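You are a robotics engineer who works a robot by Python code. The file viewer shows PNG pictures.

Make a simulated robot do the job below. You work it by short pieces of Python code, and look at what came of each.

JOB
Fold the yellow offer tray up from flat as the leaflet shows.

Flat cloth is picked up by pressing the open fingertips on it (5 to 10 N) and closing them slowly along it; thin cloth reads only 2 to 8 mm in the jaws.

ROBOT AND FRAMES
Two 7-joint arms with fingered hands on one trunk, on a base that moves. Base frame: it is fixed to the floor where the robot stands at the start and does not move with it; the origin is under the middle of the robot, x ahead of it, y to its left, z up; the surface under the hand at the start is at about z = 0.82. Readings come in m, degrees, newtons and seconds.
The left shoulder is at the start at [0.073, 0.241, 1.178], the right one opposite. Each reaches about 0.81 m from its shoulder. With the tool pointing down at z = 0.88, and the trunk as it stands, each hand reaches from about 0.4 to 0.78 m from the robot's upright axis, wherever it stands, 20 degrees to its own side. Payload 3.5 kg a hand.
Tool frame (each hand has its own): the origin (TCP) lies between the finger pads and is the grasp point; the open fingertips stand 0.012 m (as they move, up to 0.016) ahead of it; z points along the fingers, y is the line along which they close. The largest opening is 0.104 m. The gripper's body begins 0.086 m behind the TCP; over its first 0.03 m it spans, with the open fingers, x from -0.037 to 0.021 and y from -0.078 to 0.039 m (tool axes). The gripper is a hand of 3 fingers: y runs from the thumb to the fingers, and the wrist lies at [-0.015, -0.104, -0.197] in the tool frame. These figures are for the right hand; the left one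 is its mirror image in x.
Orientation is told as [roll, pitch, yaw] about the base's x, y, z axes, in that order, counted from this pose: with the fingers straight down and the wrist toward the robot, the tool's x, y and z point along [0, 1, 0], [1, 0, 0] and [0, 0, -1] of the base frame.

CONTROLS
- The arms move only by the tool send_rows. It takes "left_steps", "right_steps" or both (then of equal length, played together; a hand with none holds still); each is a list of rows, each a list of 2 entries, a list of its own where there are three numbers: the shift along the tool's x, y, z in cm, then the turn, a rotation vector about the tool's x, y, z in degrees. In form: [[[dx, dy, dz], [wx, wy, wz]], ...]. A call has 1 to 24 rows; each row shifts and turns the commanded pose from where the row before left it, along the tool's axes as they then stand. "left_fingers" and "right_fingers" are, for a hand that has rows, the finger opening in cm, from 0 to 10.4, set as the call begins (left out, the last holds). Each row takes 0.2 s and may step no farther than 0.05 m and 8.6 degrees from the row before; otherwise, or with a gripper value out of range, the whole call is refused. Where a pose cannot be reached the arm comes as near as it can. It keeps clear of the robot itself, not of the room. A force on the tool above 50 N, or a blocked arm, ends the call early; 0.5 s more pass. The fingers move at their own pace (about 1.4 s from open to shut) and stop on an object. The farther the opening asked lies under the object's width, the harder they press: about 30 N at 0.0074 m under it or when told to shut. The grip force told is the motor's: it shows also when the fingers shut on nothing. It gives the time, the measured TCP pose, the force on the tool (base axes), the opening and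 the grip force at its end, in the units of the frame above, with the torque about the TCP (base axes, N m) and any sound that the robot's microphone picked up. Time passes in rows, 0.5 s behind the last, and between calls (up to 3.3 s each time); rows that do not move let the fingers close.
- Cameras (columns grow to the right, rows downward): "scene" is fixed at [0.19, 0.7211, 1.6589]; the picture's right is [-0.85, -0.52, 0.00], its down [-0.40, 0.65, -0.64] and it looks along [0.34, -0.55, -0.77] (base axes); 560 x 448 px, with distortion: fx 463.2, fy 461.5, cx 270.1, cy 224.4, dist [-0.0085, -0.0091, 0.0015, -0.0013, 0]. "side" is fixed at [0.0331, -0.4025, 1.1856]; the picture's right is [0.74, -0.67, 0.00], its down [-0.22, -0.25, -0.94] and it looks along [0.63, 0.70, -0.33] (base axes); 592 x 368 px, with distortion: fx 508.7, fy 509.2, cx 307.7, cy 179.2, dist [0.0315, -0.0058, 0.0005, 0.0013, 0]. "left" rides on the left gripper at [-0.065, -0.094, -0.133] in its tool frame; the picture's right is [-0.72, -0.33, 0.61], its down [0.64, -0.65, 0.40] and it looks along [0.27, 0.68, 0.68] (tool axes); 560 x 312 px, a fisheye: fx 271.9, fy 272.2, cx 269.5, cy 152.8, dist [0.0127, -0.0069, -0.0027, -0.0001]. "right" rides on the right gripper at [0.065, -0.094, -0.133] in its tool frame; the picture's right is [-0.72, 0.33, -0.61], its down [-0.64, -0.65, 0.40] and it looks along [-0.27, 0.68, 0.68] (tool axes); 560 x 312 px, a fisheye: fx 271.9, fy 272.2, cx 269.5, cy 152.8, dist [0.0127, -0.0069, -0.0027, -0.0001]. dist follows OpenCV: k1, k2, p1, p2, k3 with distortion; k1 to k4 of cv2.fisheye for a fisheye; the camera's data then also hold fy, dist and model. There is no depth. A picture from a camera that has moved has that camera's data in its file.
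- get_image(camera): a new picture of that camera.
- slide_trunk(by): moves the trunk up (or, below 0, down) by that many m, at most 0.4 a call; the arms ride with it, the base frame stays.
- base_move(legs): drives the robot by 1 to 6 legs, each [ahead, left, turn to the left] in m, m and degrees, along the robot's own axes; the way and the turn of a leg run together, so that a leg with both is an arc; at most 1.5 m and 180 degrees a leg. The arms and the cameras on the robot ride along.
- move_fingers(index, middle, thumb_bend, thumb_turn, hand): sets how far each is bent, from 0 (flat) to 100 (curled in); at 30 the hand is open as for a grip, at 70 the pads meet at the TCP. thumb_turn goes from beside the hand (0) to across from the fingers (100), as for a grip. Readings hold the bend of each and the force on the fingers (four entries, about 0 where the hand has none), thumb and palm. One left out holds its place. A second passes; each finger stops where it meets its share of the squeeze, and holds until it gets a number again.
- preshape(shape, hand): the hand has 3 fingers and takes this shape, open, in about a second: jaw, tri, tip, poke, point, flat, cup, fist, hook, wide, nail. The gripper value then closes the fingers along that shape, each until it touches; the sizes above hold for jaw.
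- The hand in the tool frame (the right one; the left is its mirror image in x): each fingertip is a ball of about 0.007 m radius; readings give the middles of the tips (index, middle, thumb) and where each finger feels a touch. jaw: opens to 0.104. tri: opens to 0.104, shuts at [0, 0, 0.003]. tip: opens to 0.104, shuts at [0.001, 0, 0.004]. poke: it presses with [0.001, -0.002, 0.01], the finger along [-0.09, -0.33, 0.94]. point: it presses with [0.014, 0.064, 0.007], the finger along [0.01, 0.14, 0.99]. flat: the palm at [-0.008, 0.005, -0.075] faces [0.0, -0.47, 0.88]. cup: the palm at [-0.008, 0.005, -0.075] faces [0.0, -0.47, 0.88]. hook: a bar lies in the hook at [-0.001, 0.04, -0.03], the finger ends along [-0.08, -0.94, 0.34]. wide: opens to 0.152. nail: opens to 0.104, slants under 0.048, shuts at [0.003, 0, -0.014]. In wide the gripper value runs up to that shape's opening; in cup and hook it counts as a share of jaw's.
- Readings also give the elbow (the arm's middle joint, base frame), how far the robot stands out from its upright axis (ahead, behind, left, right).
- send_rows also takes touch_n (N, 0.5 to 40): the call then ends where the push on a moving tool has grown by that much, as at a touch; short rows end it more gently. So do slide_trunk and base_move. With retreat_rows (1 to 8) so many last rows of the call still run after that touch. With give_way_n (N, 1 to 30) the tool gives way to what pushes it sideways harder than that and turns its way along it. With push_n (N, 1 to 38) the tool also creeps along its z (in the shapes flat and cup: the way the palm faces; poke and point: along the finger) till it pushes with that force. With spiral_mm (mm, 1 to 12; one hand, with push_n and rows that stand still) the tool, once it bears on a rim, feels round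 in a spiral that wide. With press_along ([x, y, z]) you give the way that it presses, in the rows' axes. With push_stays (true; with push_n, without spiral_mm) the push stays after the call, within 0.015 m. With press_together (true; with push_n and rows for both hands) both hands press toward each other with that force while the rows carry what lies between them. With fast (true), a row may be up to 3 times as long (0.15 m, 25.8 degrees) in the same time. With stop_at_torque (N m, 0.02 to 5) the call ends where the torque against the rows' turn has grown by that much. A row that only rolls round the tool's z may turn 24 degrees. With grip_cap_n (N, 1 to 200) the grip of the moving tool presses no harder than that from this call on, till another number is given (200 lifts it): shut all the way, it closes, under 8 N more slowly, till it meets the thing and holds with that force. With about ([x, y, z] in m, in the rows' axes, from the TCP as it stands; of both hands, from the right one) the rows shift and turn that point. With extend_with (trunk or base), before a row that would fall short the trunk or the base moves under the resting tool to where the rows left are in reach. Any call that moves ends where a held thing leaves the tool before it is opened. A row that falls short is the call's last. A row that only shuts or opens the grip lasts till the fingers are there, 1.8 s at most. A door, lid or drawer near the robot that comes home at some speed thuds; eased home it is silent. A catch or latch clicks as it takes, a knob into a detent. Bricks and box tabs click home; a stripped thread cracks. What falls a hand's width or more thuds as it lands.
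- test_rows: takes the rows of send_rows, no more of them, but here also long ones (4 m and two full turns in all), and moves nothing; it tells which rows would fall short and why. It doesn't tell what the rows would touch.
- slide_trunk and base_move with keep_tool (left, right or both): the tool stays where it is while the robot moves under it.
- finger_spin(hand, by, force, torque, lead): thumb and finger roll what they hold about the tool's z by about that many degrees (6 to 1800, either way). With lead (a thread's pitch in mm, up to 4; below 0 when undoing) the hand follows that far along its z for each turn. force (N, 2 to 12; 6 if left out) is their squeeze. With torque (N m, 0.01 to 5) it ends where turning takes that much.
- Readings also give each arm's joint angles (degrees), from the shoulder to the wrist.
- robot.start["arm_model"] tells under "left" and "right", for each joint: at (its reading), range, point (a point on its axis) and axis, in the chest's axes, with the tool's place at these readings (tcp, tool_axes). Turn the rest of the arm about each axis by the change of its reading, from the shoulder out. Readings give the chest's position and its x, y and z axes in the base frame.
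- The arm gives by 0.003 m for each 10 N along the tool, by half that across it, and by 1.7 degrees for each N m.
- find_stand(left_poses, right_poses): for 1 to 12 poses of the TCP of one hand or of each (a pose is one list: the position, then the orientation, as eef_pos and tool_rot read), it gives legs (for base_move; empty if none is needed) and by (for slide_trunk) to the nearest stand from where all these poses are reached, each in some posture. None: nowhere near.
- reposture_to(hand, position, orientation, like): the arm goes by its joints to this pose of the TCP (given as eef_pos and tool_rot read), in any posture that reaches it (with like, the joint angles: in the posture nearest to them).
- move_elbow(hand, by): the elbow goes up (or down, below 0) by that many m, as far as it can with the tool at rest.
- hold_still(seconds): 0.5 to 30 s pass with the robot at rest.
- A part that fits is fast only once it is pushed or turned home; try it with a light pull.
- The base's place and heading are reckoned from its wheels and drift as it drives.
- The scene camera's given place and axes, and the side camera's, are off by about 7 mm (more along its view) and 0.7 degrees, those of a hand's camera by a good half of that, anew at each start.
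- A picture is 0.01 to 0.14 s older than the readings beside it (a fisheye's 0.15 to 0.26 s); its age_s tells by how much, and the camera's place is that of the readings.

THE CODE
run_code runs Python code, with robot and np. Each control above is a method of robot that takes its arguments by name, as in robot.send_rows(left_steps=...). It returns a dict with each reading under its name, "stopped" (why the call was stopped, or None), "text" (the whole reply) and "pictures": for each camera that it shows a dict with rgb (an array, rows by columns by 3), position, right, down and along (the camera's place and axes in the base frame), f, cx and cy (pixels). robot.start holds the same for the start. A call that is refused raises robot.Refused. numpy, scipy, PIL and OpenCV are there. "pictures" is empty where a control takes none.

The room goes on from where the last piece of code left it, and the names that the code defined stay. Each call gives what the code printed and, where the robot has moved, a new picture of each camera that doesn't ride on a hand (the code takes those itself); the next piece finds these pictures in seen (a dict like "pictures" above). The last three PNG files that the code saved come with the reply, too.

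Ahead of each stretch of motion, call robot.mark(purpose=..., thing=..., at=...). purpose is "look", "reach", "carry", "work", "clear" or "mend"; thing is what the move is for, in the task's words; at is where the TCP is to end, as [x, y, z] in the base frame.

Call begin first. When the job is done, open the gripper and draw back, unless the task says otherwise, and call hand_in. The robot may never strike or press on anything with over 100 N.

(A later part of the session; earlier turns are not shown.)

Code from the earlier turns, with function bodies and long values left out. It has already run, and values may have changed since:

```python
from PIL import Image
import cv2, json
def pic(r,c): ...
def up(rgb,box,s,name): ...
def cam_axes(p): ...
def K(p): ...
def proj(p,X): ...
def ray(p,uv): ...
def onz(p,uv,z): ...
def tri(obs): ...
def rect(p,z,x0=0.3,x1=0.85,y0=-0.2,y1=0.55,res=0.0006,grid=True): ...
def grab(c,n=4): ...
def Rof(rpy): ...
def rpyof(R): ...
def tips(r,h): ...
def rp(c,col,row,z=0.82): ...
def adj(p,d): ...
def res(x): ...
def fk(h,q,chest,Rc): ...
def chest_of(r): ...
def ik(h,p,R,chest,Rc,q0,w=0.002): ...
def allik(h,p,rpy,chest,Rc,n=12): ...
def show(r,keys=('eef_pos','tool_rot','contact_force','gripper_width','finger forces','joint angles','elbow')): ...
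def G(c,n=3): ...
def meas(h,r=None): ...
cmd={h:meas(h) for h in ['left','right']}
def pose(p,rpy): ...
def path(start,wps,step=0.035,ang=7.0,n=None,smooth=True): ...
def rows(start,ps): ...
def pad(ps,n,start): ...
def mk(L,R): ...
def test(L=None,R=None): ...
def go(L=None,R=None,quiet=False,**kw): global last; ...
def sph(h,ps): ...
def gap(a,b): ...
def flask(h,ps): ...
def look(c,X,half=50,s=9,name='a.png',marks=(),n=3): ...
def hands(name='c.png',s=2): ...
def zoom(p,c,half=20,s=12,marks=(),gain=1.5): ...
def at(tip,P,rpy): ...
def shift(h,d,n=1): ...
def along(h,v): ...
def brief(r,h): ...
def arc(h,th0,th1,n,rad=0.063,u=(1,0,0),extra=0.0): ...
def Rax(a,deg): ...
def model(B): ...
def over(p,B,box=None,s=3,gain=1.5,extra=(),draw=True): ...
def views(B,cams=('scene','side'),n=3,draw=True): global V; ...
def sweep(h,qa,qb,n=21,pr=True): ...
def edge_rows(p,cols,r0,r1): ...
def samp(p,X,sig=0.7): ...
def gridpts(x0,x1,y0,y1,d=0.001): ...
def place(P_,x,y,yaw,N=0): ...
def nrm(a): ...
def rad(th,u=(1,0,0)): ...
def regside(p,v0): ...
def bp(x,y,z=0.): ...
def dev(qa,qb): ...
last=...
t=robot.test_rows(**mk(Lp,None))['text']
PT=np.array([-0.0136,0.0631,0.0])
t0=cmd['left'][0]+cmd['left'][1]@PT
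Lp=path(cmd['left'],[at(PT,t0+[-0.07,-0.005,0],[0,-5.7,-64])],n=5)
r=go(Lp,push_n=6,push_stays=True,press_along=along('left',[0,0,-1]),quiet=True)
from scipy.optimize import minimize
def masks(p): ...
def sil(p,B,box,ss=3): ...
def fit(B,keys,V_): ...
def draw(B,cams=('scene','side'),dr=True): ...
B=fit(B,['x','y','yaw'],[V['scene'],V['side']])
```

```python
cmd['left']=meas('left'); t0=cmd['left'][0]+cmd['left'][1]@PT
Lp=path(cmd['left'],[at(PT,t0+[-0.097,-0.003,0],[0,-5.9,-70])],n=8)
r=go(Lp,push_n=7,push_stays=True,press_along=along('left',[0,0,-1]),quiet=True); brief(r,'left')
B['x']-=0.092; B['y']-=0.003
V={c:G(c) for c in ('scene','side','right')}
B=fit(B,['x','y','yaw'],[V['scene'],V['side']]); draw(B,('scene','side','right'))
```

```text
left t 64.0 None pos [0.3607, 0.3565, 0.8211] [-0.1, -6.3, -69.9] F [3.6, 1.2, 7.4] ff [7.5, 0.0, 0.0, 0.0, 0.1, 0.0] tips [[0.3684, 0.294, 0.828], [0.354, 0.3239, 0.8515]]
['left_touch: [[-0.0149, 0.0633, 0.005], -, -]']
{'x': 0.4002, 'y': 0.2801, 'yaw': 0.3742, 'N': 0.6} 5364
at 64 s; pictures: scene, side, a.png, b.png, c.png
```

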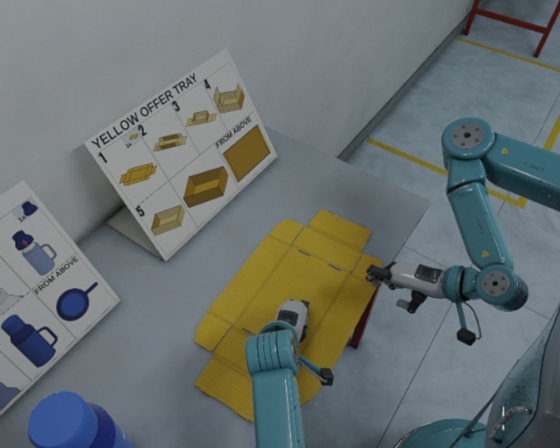

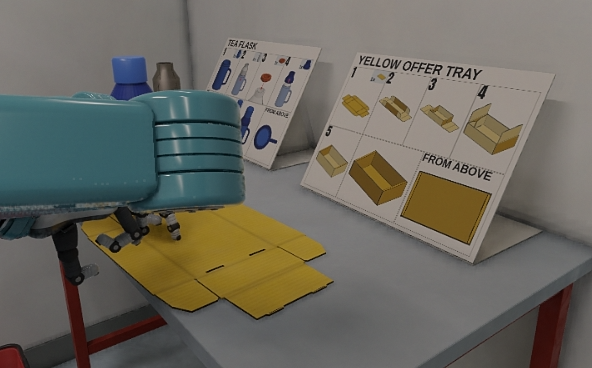

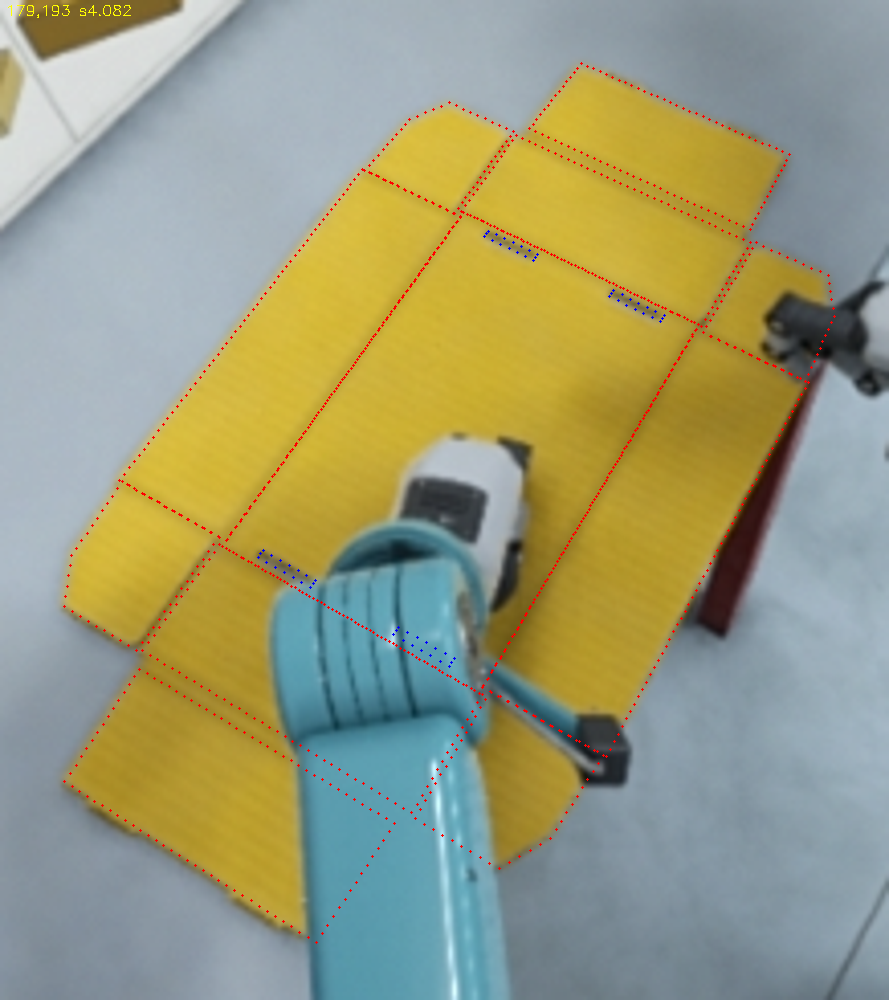

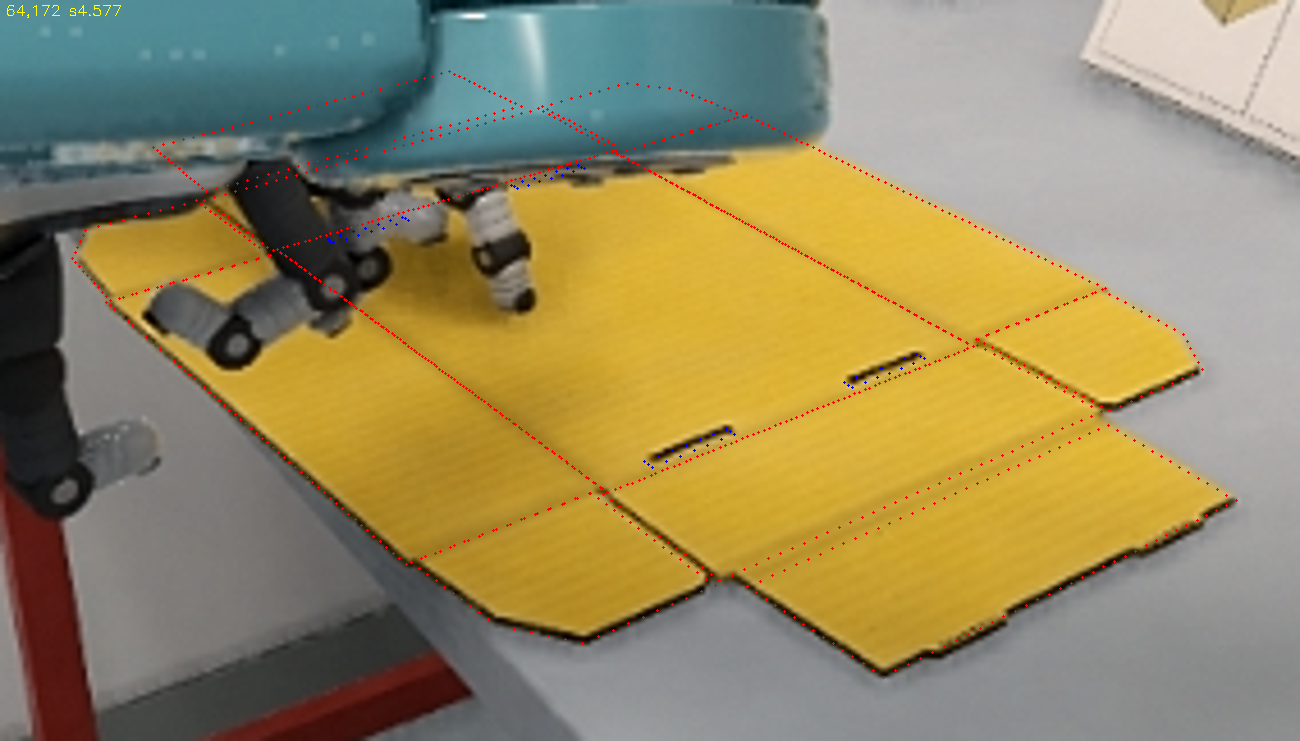

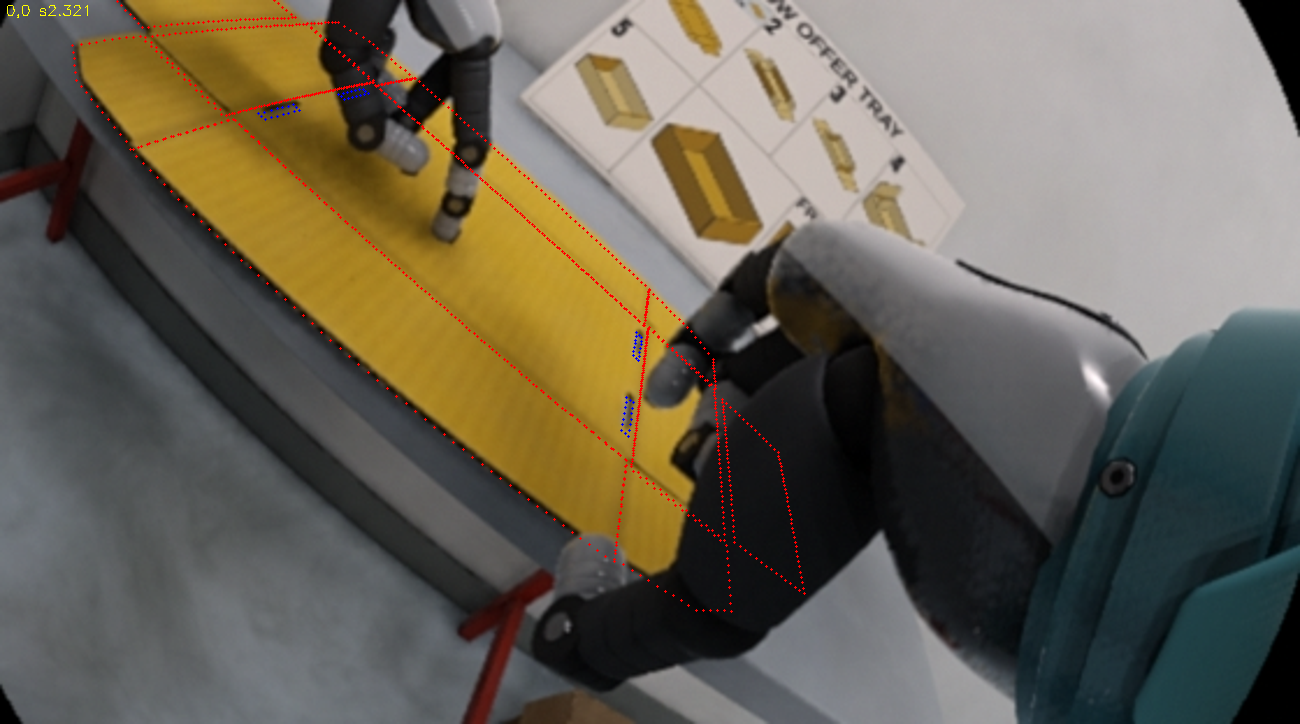

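```python
cmd['left']=meas('left'); t0=cmd['left'][0]+cmd['left'][1]@PT; print(t0)
Lp=path(cmd['left'],[at(PT,t0+[0.012,0.002,0.010],[0,-6,-72]),at(PT,t0+[0.05,0.008,0.010],[0,-6,-76]),at(PT,t0+[0.062,0.01,0.001],[0,-6,-77])],step=0.02)
r=go(Lp,quiet=True); brief(r,'left')
cmd['left']=meas('left')
r=go(L=shift('left',[0,0,0],3)+shift('left',[-0.03,0,0],4),push_n=7,push_stays=True,press_along=along('left',[0,0,-1]),quiet=True); brief(r,'left')
B['x']-=0.02
V={c:G(c) for c in ('scene','side','right')}
B=fit(B,['x','y','yaw'],[V['scene'],V['side']]); draw(B,('scene','side','right'))
```

```text
[0.36948141 0.29292969 0.82804783]
left t 65.5 None pos [0.4278, 0.3674, 0.8197] [-0.6, -5.4, -77.7] F [-2.1, 0.6, 5.7] ff [4.9, 0.0, 0.1, 0.1, 0.0, 0.0] tips [[0.4264, 0.3013, 0.8269], [0.4171, 0.3356, 0.8498]]
['left_touch: [[-0.0146, 0.064, 0.0034], -, -]']
left t 67.5 None pos [0.4008, 0.3657, 0.8212] [-0.4, -5.9, -77.1] F [1.6, 1.0, 8.2] ff [8.9, 0.0, 0.0, 0.0, 0.2, 0.0] tips [[0.4022, 0.303, 0.827], [0.3903, 0.334, 0.8515]]
['left_touch: [[-0.0141, 0.0628, 0.0046], -, -]']
{'x': 0.3931, 'y': 0.282, 'yaw': 0.3615, 'N': 0.6} 5374
at 68 s; pictures: scene, side, a.png, b.png, c.png
```

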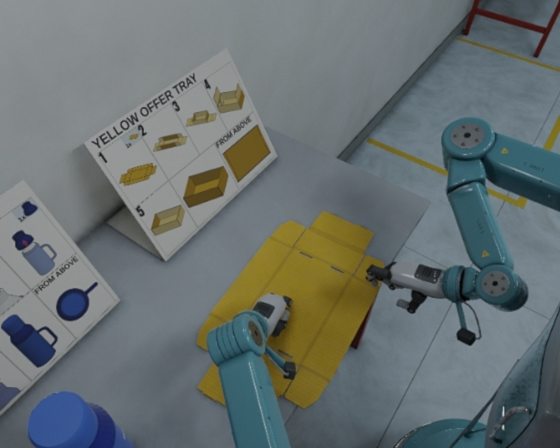

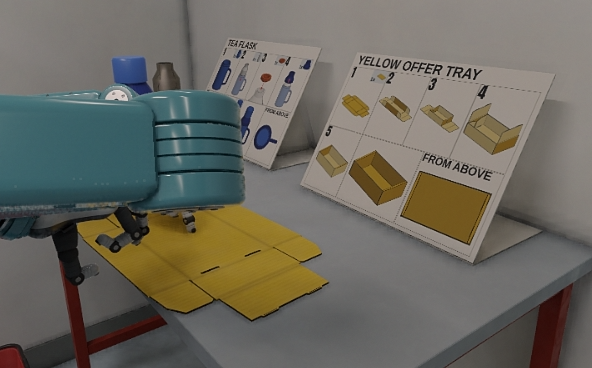

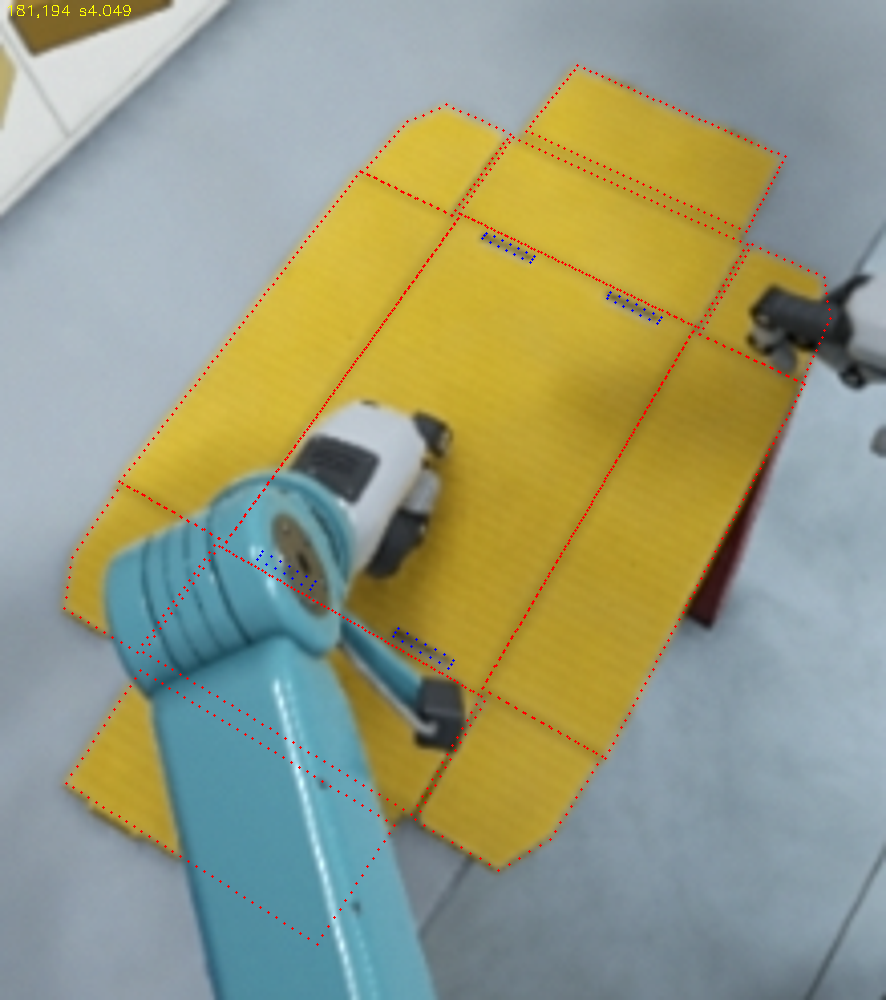

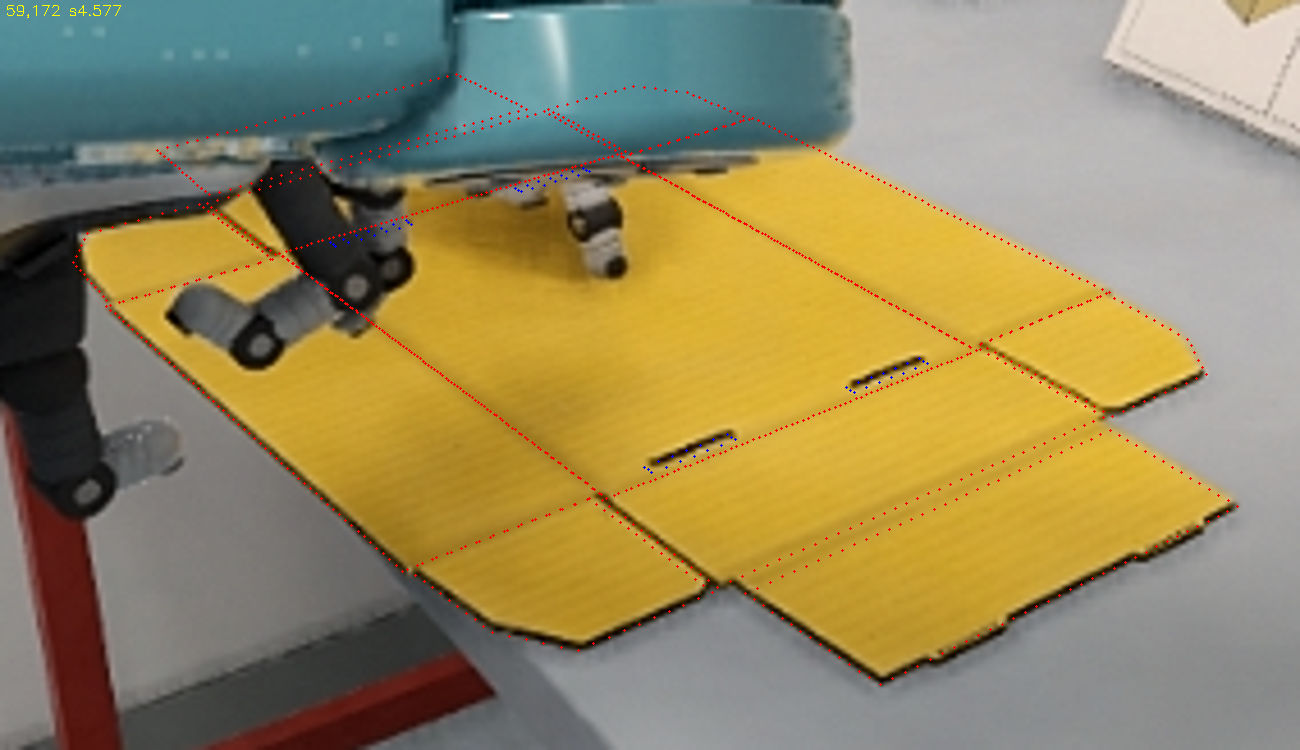

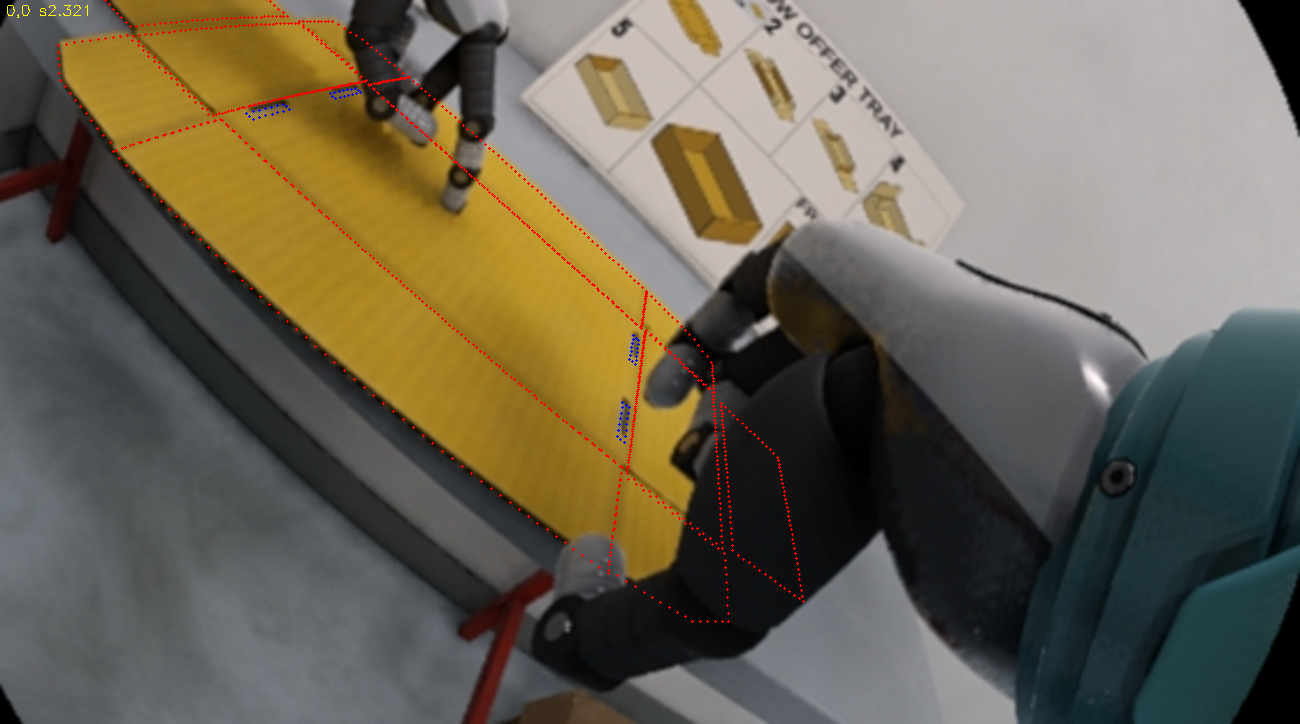

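```python
TH=np.array([0.0011,-0.0325,-0.0135]); IX=np.array([0.0011,0.0312,-0.0143])
robot.mark(purpose='work',thing='yellow offer tray: hold the floor down',at=[0.401,0.366,0.82])
r=go(L=shift('left',[0,0,0],4),push_n=13,push_stays=True,press_along=along('left',[0,0,-1]),quiet=True); brief(r,'left')
robot.mark(purpose='reach',thing='yellow offer tray: near long wall',at=[0.296,0.229,0.81])
cmd['right']=meas('right')
Rp=path(cmd['right'],[at(TH,[0.238,0.225,0.822],[0,-25,0]),at(TH,[0.246,0.23,0.809],[0,-25,0]),at(TH,[0.2605,0.23,0.808],[0,-25,0])],step=0.015)
t=robot.test_rows(**mk(None,Rp))['text']; print(t)
if t.startswith('every'):
    r=go(R=Rp); print(tips(r,'right'))
    T=tips(r,'right')
    look('side',T[2],40,12,'a.png',marks=list(T),n=3)
    look('right',T[2],80,6,'b.png',marks=list(T),n=3)
```

```text
left t 68.8 None pos [0.4013, 0.3672, 0.819] [-0.3, -6.6, -77.0] F [1.9, 2.6, 12.6] ff [12.9, 0.0, 0.0, 0.0, 0.0, 0.1] tips [[0.4019, 0.3026, 0.8261], [0.3907, 0.3359, 0.8496]]
['left_touch: [[-0.0159, 0.0649, 0.0039], -, -]']
every row is in reach
right fingertips at the last pose, as now bent (base frame): [[0.319, 0.23, 0.836], [0.273, 0.22, 0.851], [0.262, 0.23, 0.81]]
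right err mm [-0.6  2.2  0.5] deg [-0.2  0.3 -0.1]
t 70.5 stopped None
  left {'eef_pos': [0.4005, 0.3664, 0.8208], 'tool_rot': [-0.6, -6.7, -77.1], 'contact_force': [2.3, 1.0, 13.2], 'gripper_width': 0.0, 'finger forces': [12.8, 0.0, 0.0, 0.0, 0.1, 0.1], 'joint angles': [73.7, 33.3, -64.2, 81.4, 93.4, -60.5, -42.2], 'elbow': [0.1613, 0.6598, 0.993]}
  right {'eef_pos': [0.2951, 0.2311, 0.81], 'tool_rot': [-0.2, -24.7, 0.0], 'contact_force': [0.5, 0.3, -0.6], 'gripper_width': 0.0481, 'finger forces': [0.1, 0.1, 0.0, 0.1, 0.0, 0.0], 'joint angles': [92.7, 15.5, -118.6, 126.6, 9.7, -104.7, 120.4], 'elbow': [0.2225, -0.024, 1.0464]}
   > right joints allow a turn about the tool's z of: [50.0, -100.0]
[[0.3174716  0.23224991 0.83602555]
 [0.2711423  0.22196516 0.85107948]
 [0.25993392 0.23224712 0.80868062]]
at 70 s; pictures: scene, side, a.png, b.png
```

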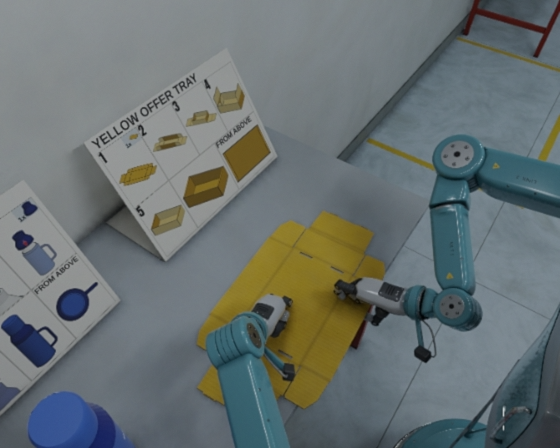

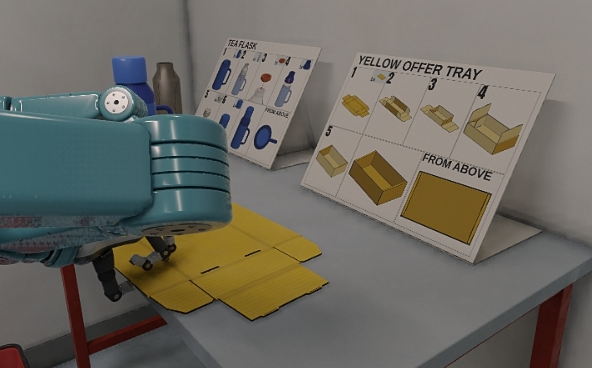

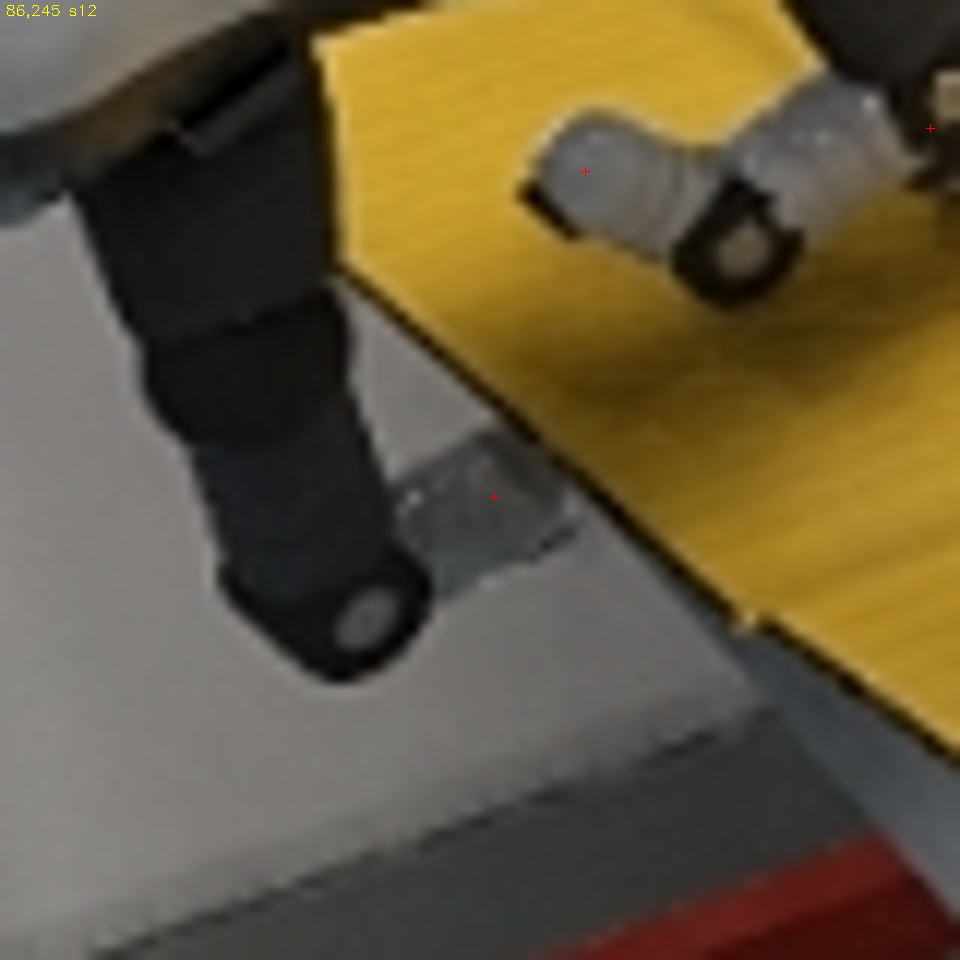

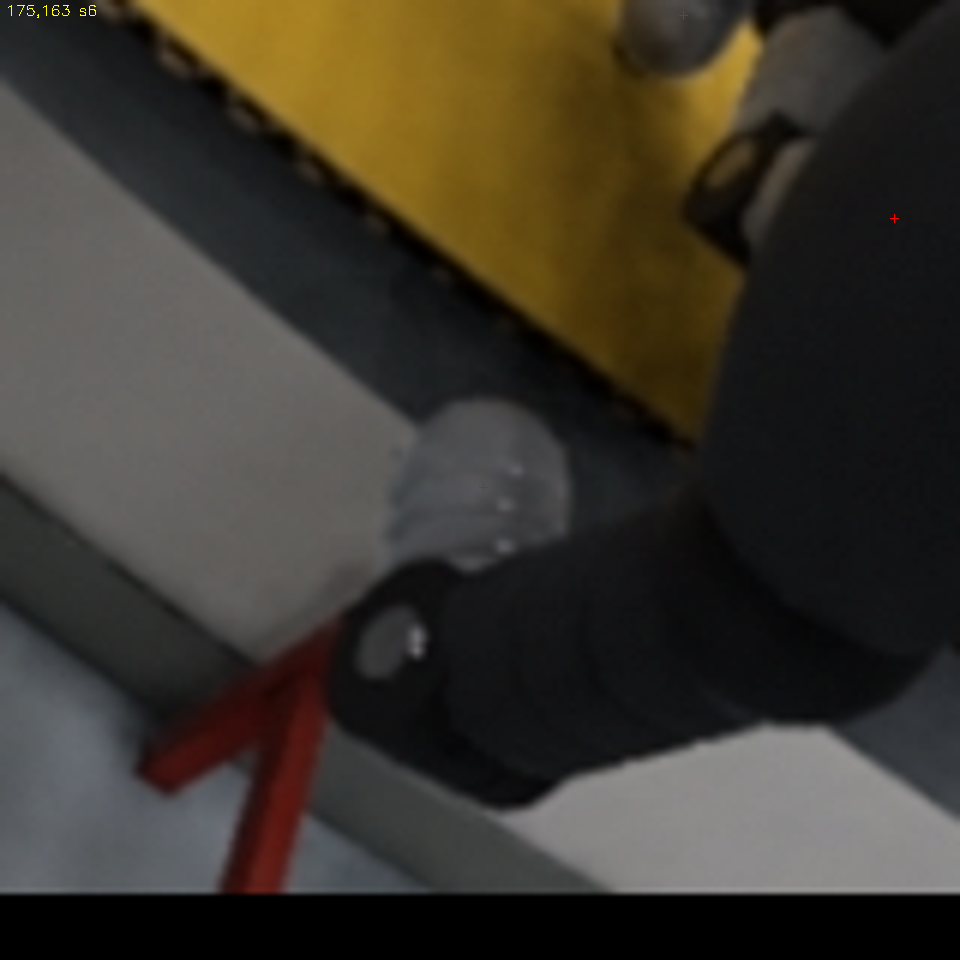

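```python
pr=G('right',3); ps_=G('side',3)
def zp(x0,y0,s,u,v): return (x0+u/s-.5,y0+v/s-.5)
def line_xz(p,uv):
    v=ray(p,uv); return p['position'][[0,2]],v[[0,2]]/np.linalg.norm(v[[0,2]])
def isect(a,b):
    t=np.linalg.solve(np.stack([a[1],-b[1]],1),b[0]-a[0]); return a[0]+t[0]*a[1]
e=isect(line_xz(pr,zp(175,163,6,520,335)),line_xz(ps_,zp(86,245,12,520,440)))
c=isect(line_xz(pr,zp(175,163,6,480,487)),line_xz(ps_,zp(86,245,12,500,497)))
print(e,c,pr['position'],onz(pr,zp(175,163,6,520,335),0.8205),onz(pr,zp(175,163,6,520,312),0.8225))
```

```text
[0.25580066 0.82717239] [0.26070183 0.80793217] [0.15021631 0.29754149 0.89395561] [0.26634972 0.23916013 0.8205    ] [0.26626517 0.24101563 0.8225    ]
at 70 s; pictures: none, as the robot has not moved
```

```python
r=go(R=shift('right',[0.010,0,0.001],8),touch_n=1.5,quiet=True); brief(r,'right')
T=tips(r,'right')
look('side',T[2],40,12,'a.png',marks=list(T),n=3)
look('right',T[2],80,6,'b.png',marks=list(T),n=3)
```

```text
right t 72.4 stopped in row 7 (right hand): the force on the tool changed by as much as was asked; the commanded pose now lies on the row's line, as far along as the tool got pos [0.3017, 0.2307, 0.8108] [-0.1, -24.8, -0.1] F [0.0, 0.4, 0.8] ff [0.0, 0.0, 0.0, 0.1, 0.0, 0.0] tips [[0.324, 0.2318, 0.8369], [0.2667, 0.2308, 0.8106]]
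   > stopped in row 7 (right hand): the force on the tool changed by as much as was asked; the commanded pose now lies on the row's line, as far along as the tool got
['left_touch: [[-0.0152, 0.064, 0.0049], -, -]']
at 72 s; pictures: scene, side, a.png, b.png
```

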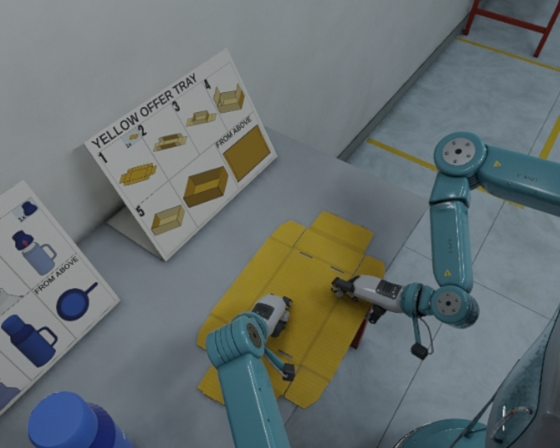

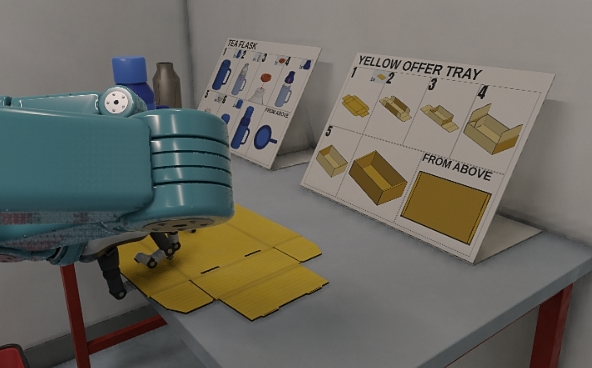

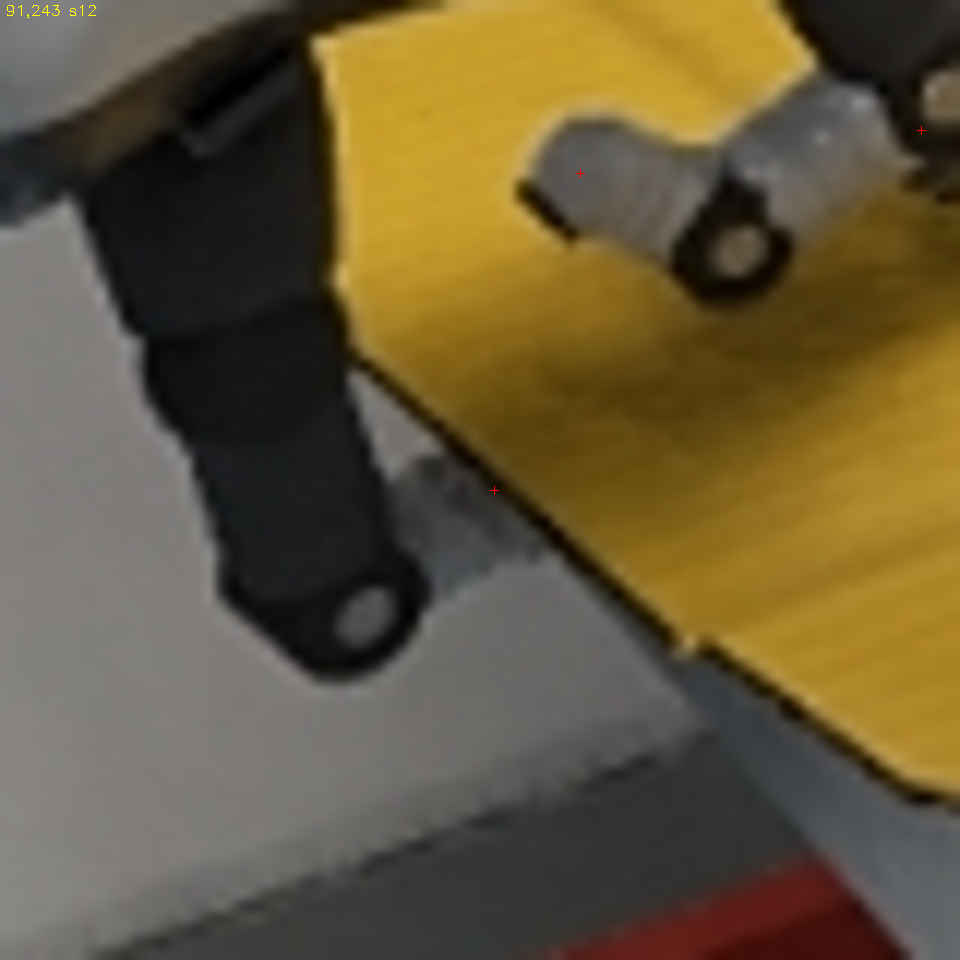

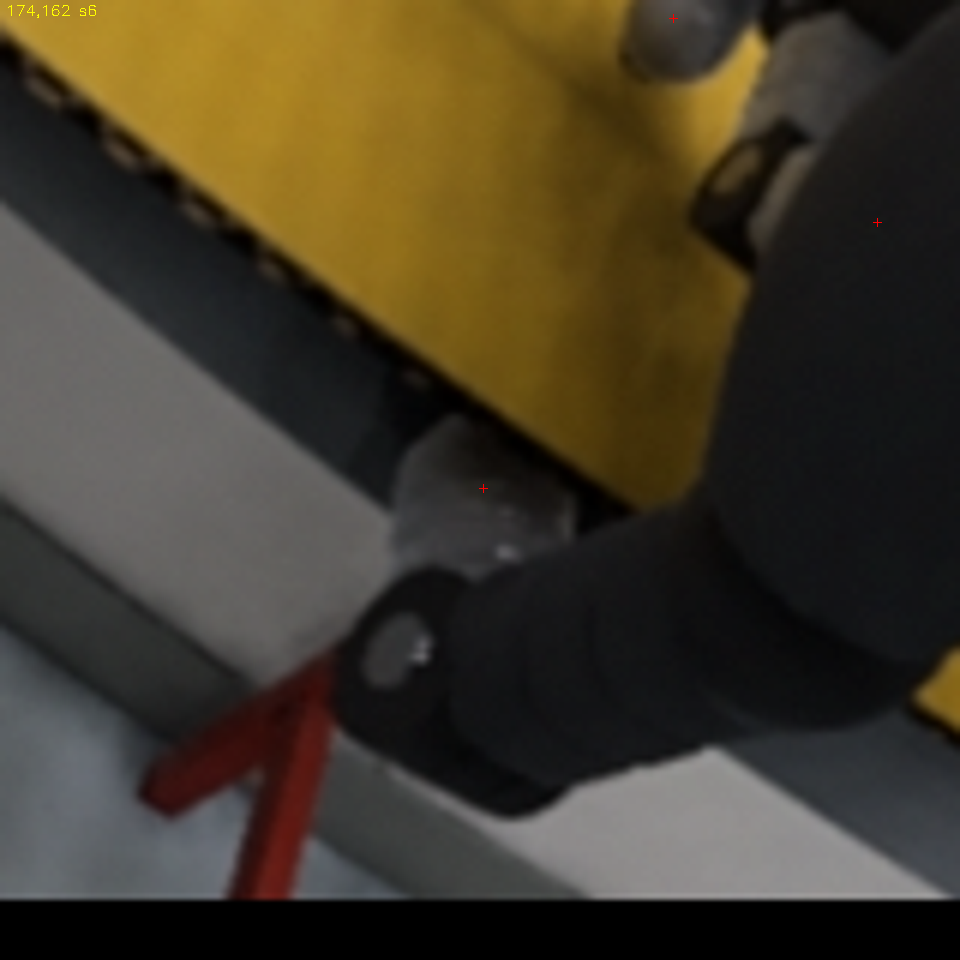

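```python
def wallpt(C,u,th,r_,off=0.0095):
    t=np.radians(th); u=np.array(u,float); z=np.array([0,0,1.])
    return np.array(C,float)+r_*(-u*np.cos(t)+z*np.sin(t))+off*(-u*np.sin(t)-z*np.cos(t))
C=[0.3245,0.23,0.8215]
robot.mark(purpose='work',thing='yellow offer tray: fold the near long wall up',at=[0.385,0.23,0.85])
wp=[at(TH,[0.2658,0.23,0.8135],[0,-25,0]),at(TH,[0.2658,0.23,0.822],[0,-25,0])]
for th,r_,pt in [(20,.055,-23),(30,.052,-19),(42,.05,-14),(55,.048,-10)]: wp.append(at(TH,wallpt(C,[1,0,0],th,r_),[0,pt,0])); print(np.round(wallpt(C,[1,0,0],th,r_),4))
Rp=path(cmd['right'],wp,step=0.008,ang=3)
r=go(R=Rp+[Rp[-1]]*2,quiet=True); brief(r,'right'); brief(r,'left')
B['N']=55; views(B,('scene','side','right'))
```

```text
[0.2696 0.23   0.8314]
[0.2747 0.23   0.8393]
[0.281  0.23   0.8479]
[0.2892 0.23   0.8554]
right t 74.8 None pos [0.3237, 0.2271, 0.8464] [0.0, -10.4, 0.0] F [-5.0, -1.6, -4.9] ff [0.0, 0.1, 0.1, 0.0, 6.1, 0.0] tips [[0.3518, 0.2282, 0.8661], [0.2905, 0.2277, 0.8548]]
['left_touch: [[-0.0159, 0.0649, 0.0043], -, -]', 'right_touch: [-, -, [0.0008, -0.0255, -0.0164]]']
left t 74.8 None pos [0.4018, 0.3656, 0.8209] [-0.4, -6.8, -76.6] F [6.0, -0.6, 12.0] ff [12.4, 0.0, 0.1, 0.0, 0.1, 0.1] tips [[0.4024, 0.3009, 0.8282], [0.3915, 0.3343, 0.8517]]
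['left_touch: [[-0.0159, 0.0649, 0.0043], -, -]', 'right_touch: [-, -, [0.0008, -0.0255, -0.0164]]']
at 75 s; pictures: scene, side, a.png, b.png, c.png
```

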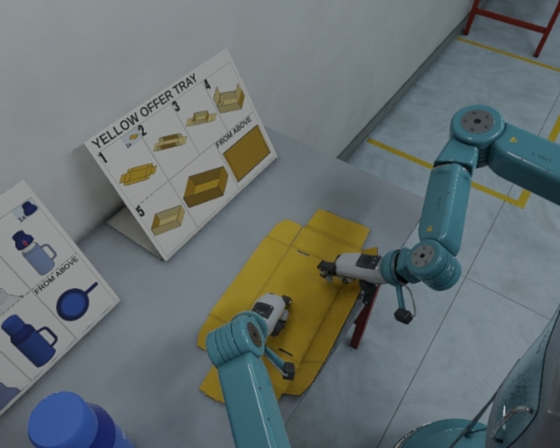

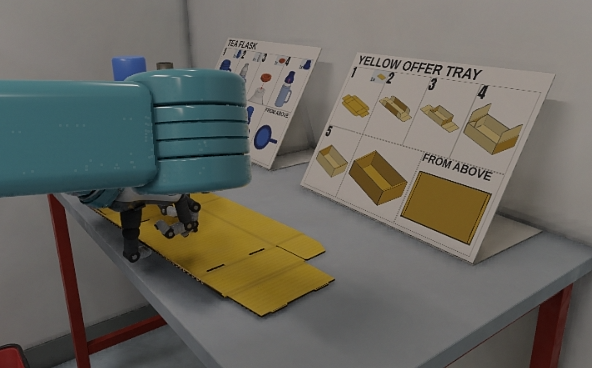

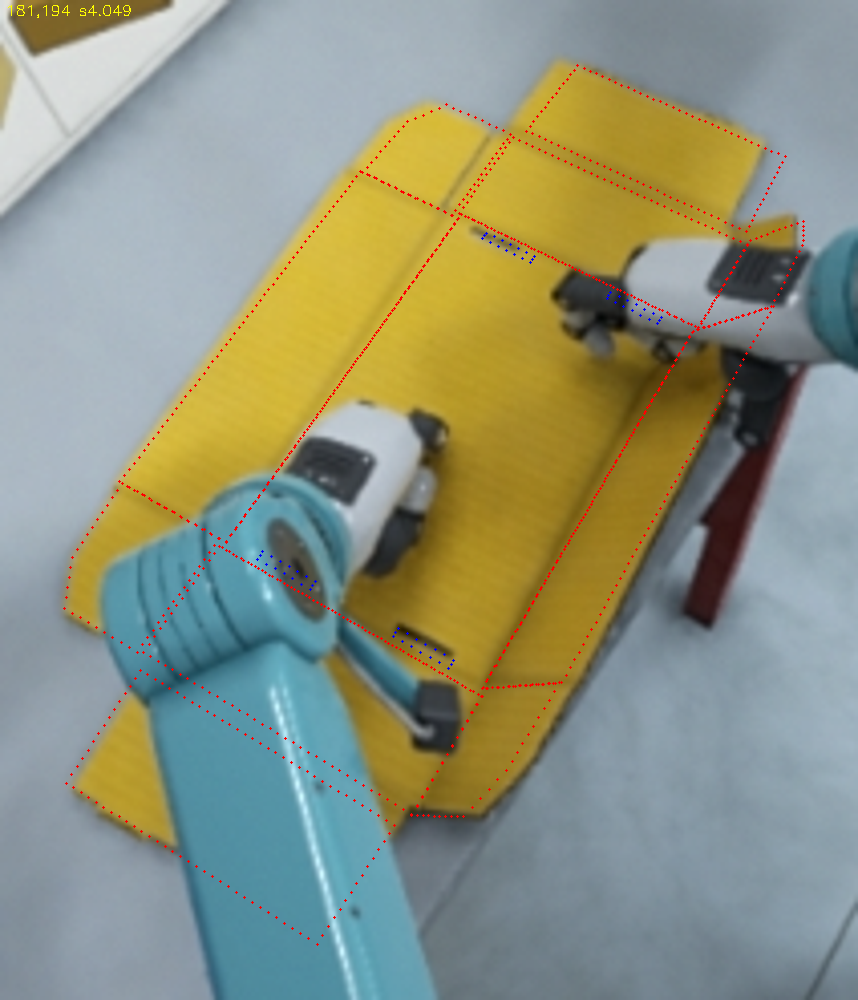

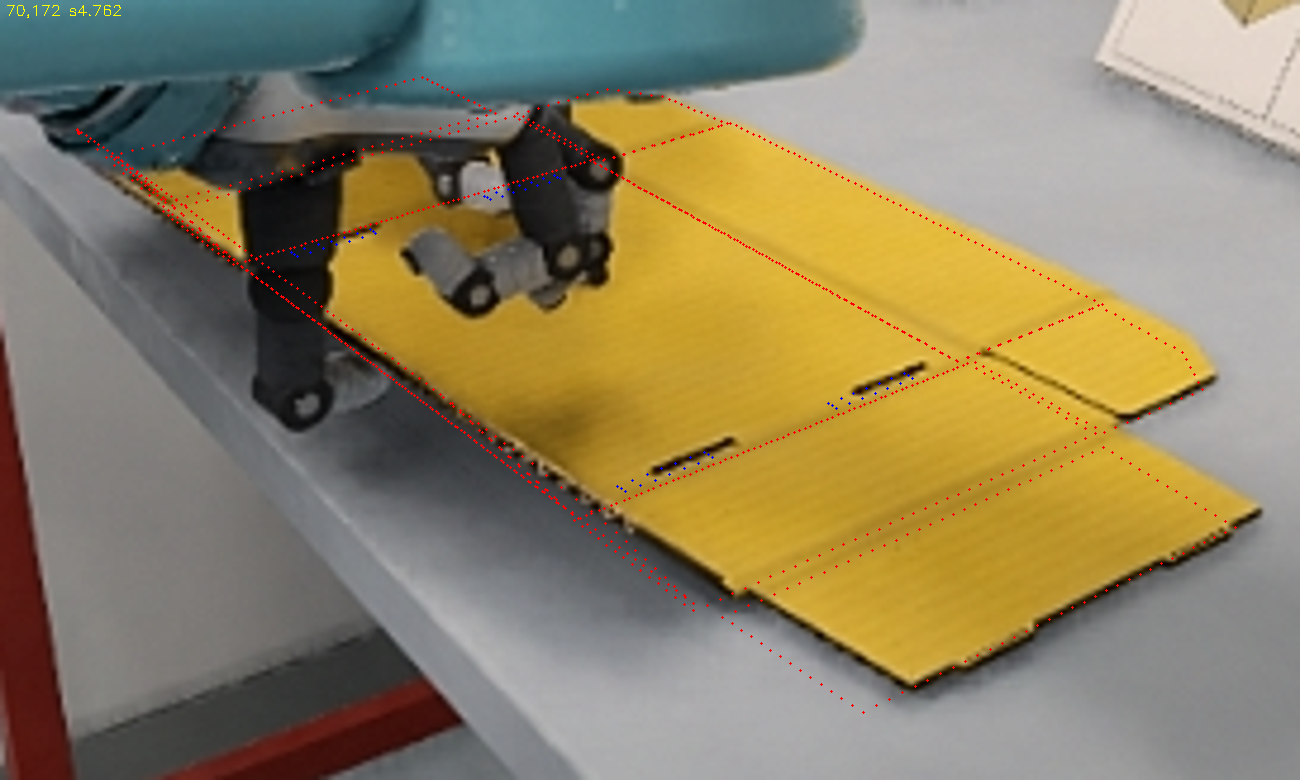

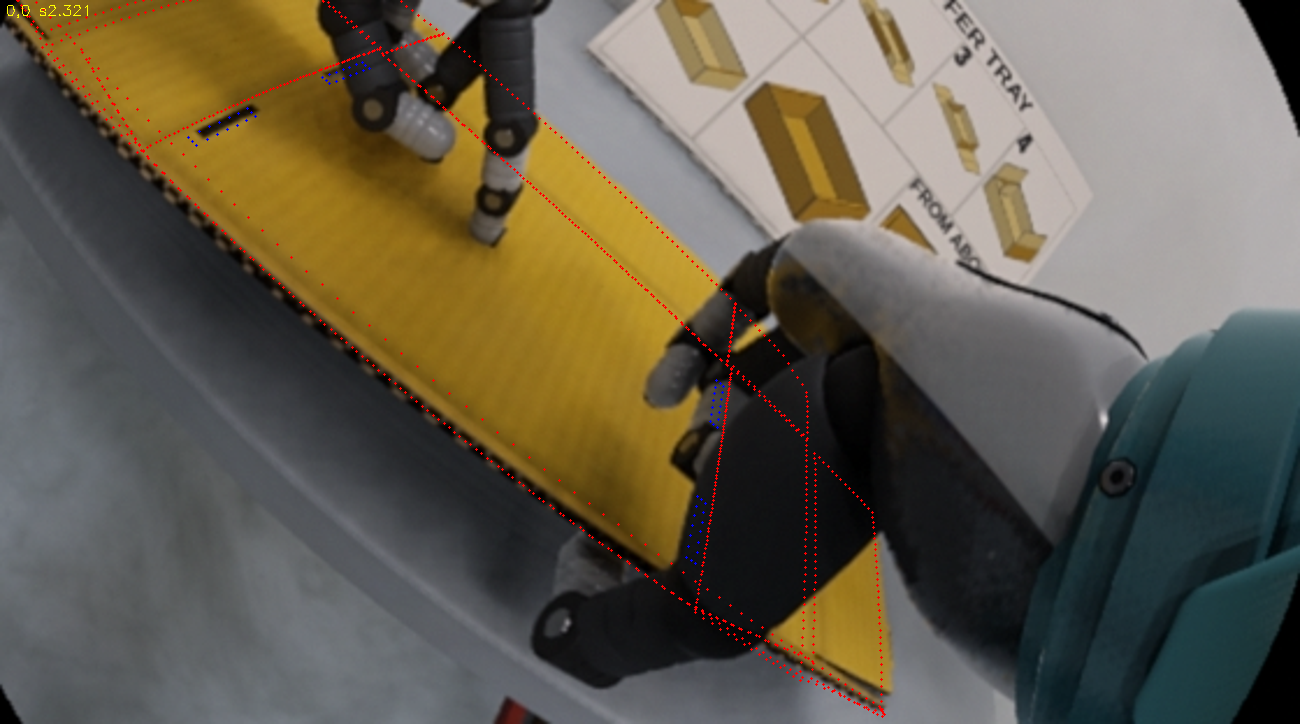

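```python
r=go(L=shift('left',[0,0,0],5),push_n=24,push_stays=True,press_along=along('left',[0,0,-1]),quiet=True); brief(r,'left'); brief(r,'right')
V={c:G(c) for c in ('scene','side')}
B['N']=50; B=fit(B,['x','y','yaw','N'],[V['scene'],V['side']]); draw(B)
```

```text
left t 76.2 None pos [0.4025, 0.364, 0.8186] [-0.4, -8.0, -76.7] F [4.1, 2.1, 21.1] ff [21.7, 0.0, 0.0, 0.0, 0.1, 0.1] tips [[0.403, 0.2995, 0.8272], [0.392, 0.3333, 0.8499]]
['left_touch: [[-0.0166, 0.0649, 0.0037], -, -]', 'right_touch: [-, -, [0.0012, -0.0267, -0.0174]]']
right t 76.2 None pos [0.3242, 0.227, 0.8459] [0.0, -10.5, 0.0] F [-1.8, -1.4, -6.5] ff [0.0, 0.0, 0.0, 0.0, 5.7, 0.1] tips [[0.3523, 0.2281, 0.8656], [0.2902, 0.2283, 0.8539]]
['left_touch: [[-0.0166, 0.0649, 0.0037], -, -]', 'right_touch: [-, -, [0.0012, -0.0267, -0.0174]]']
{'x': 0.3969, 'y': 0.28, 'yaw': 2.169, 'N': 49.1377} 6038
at 76 s; pictures: scene, side, a.png, b.png
```

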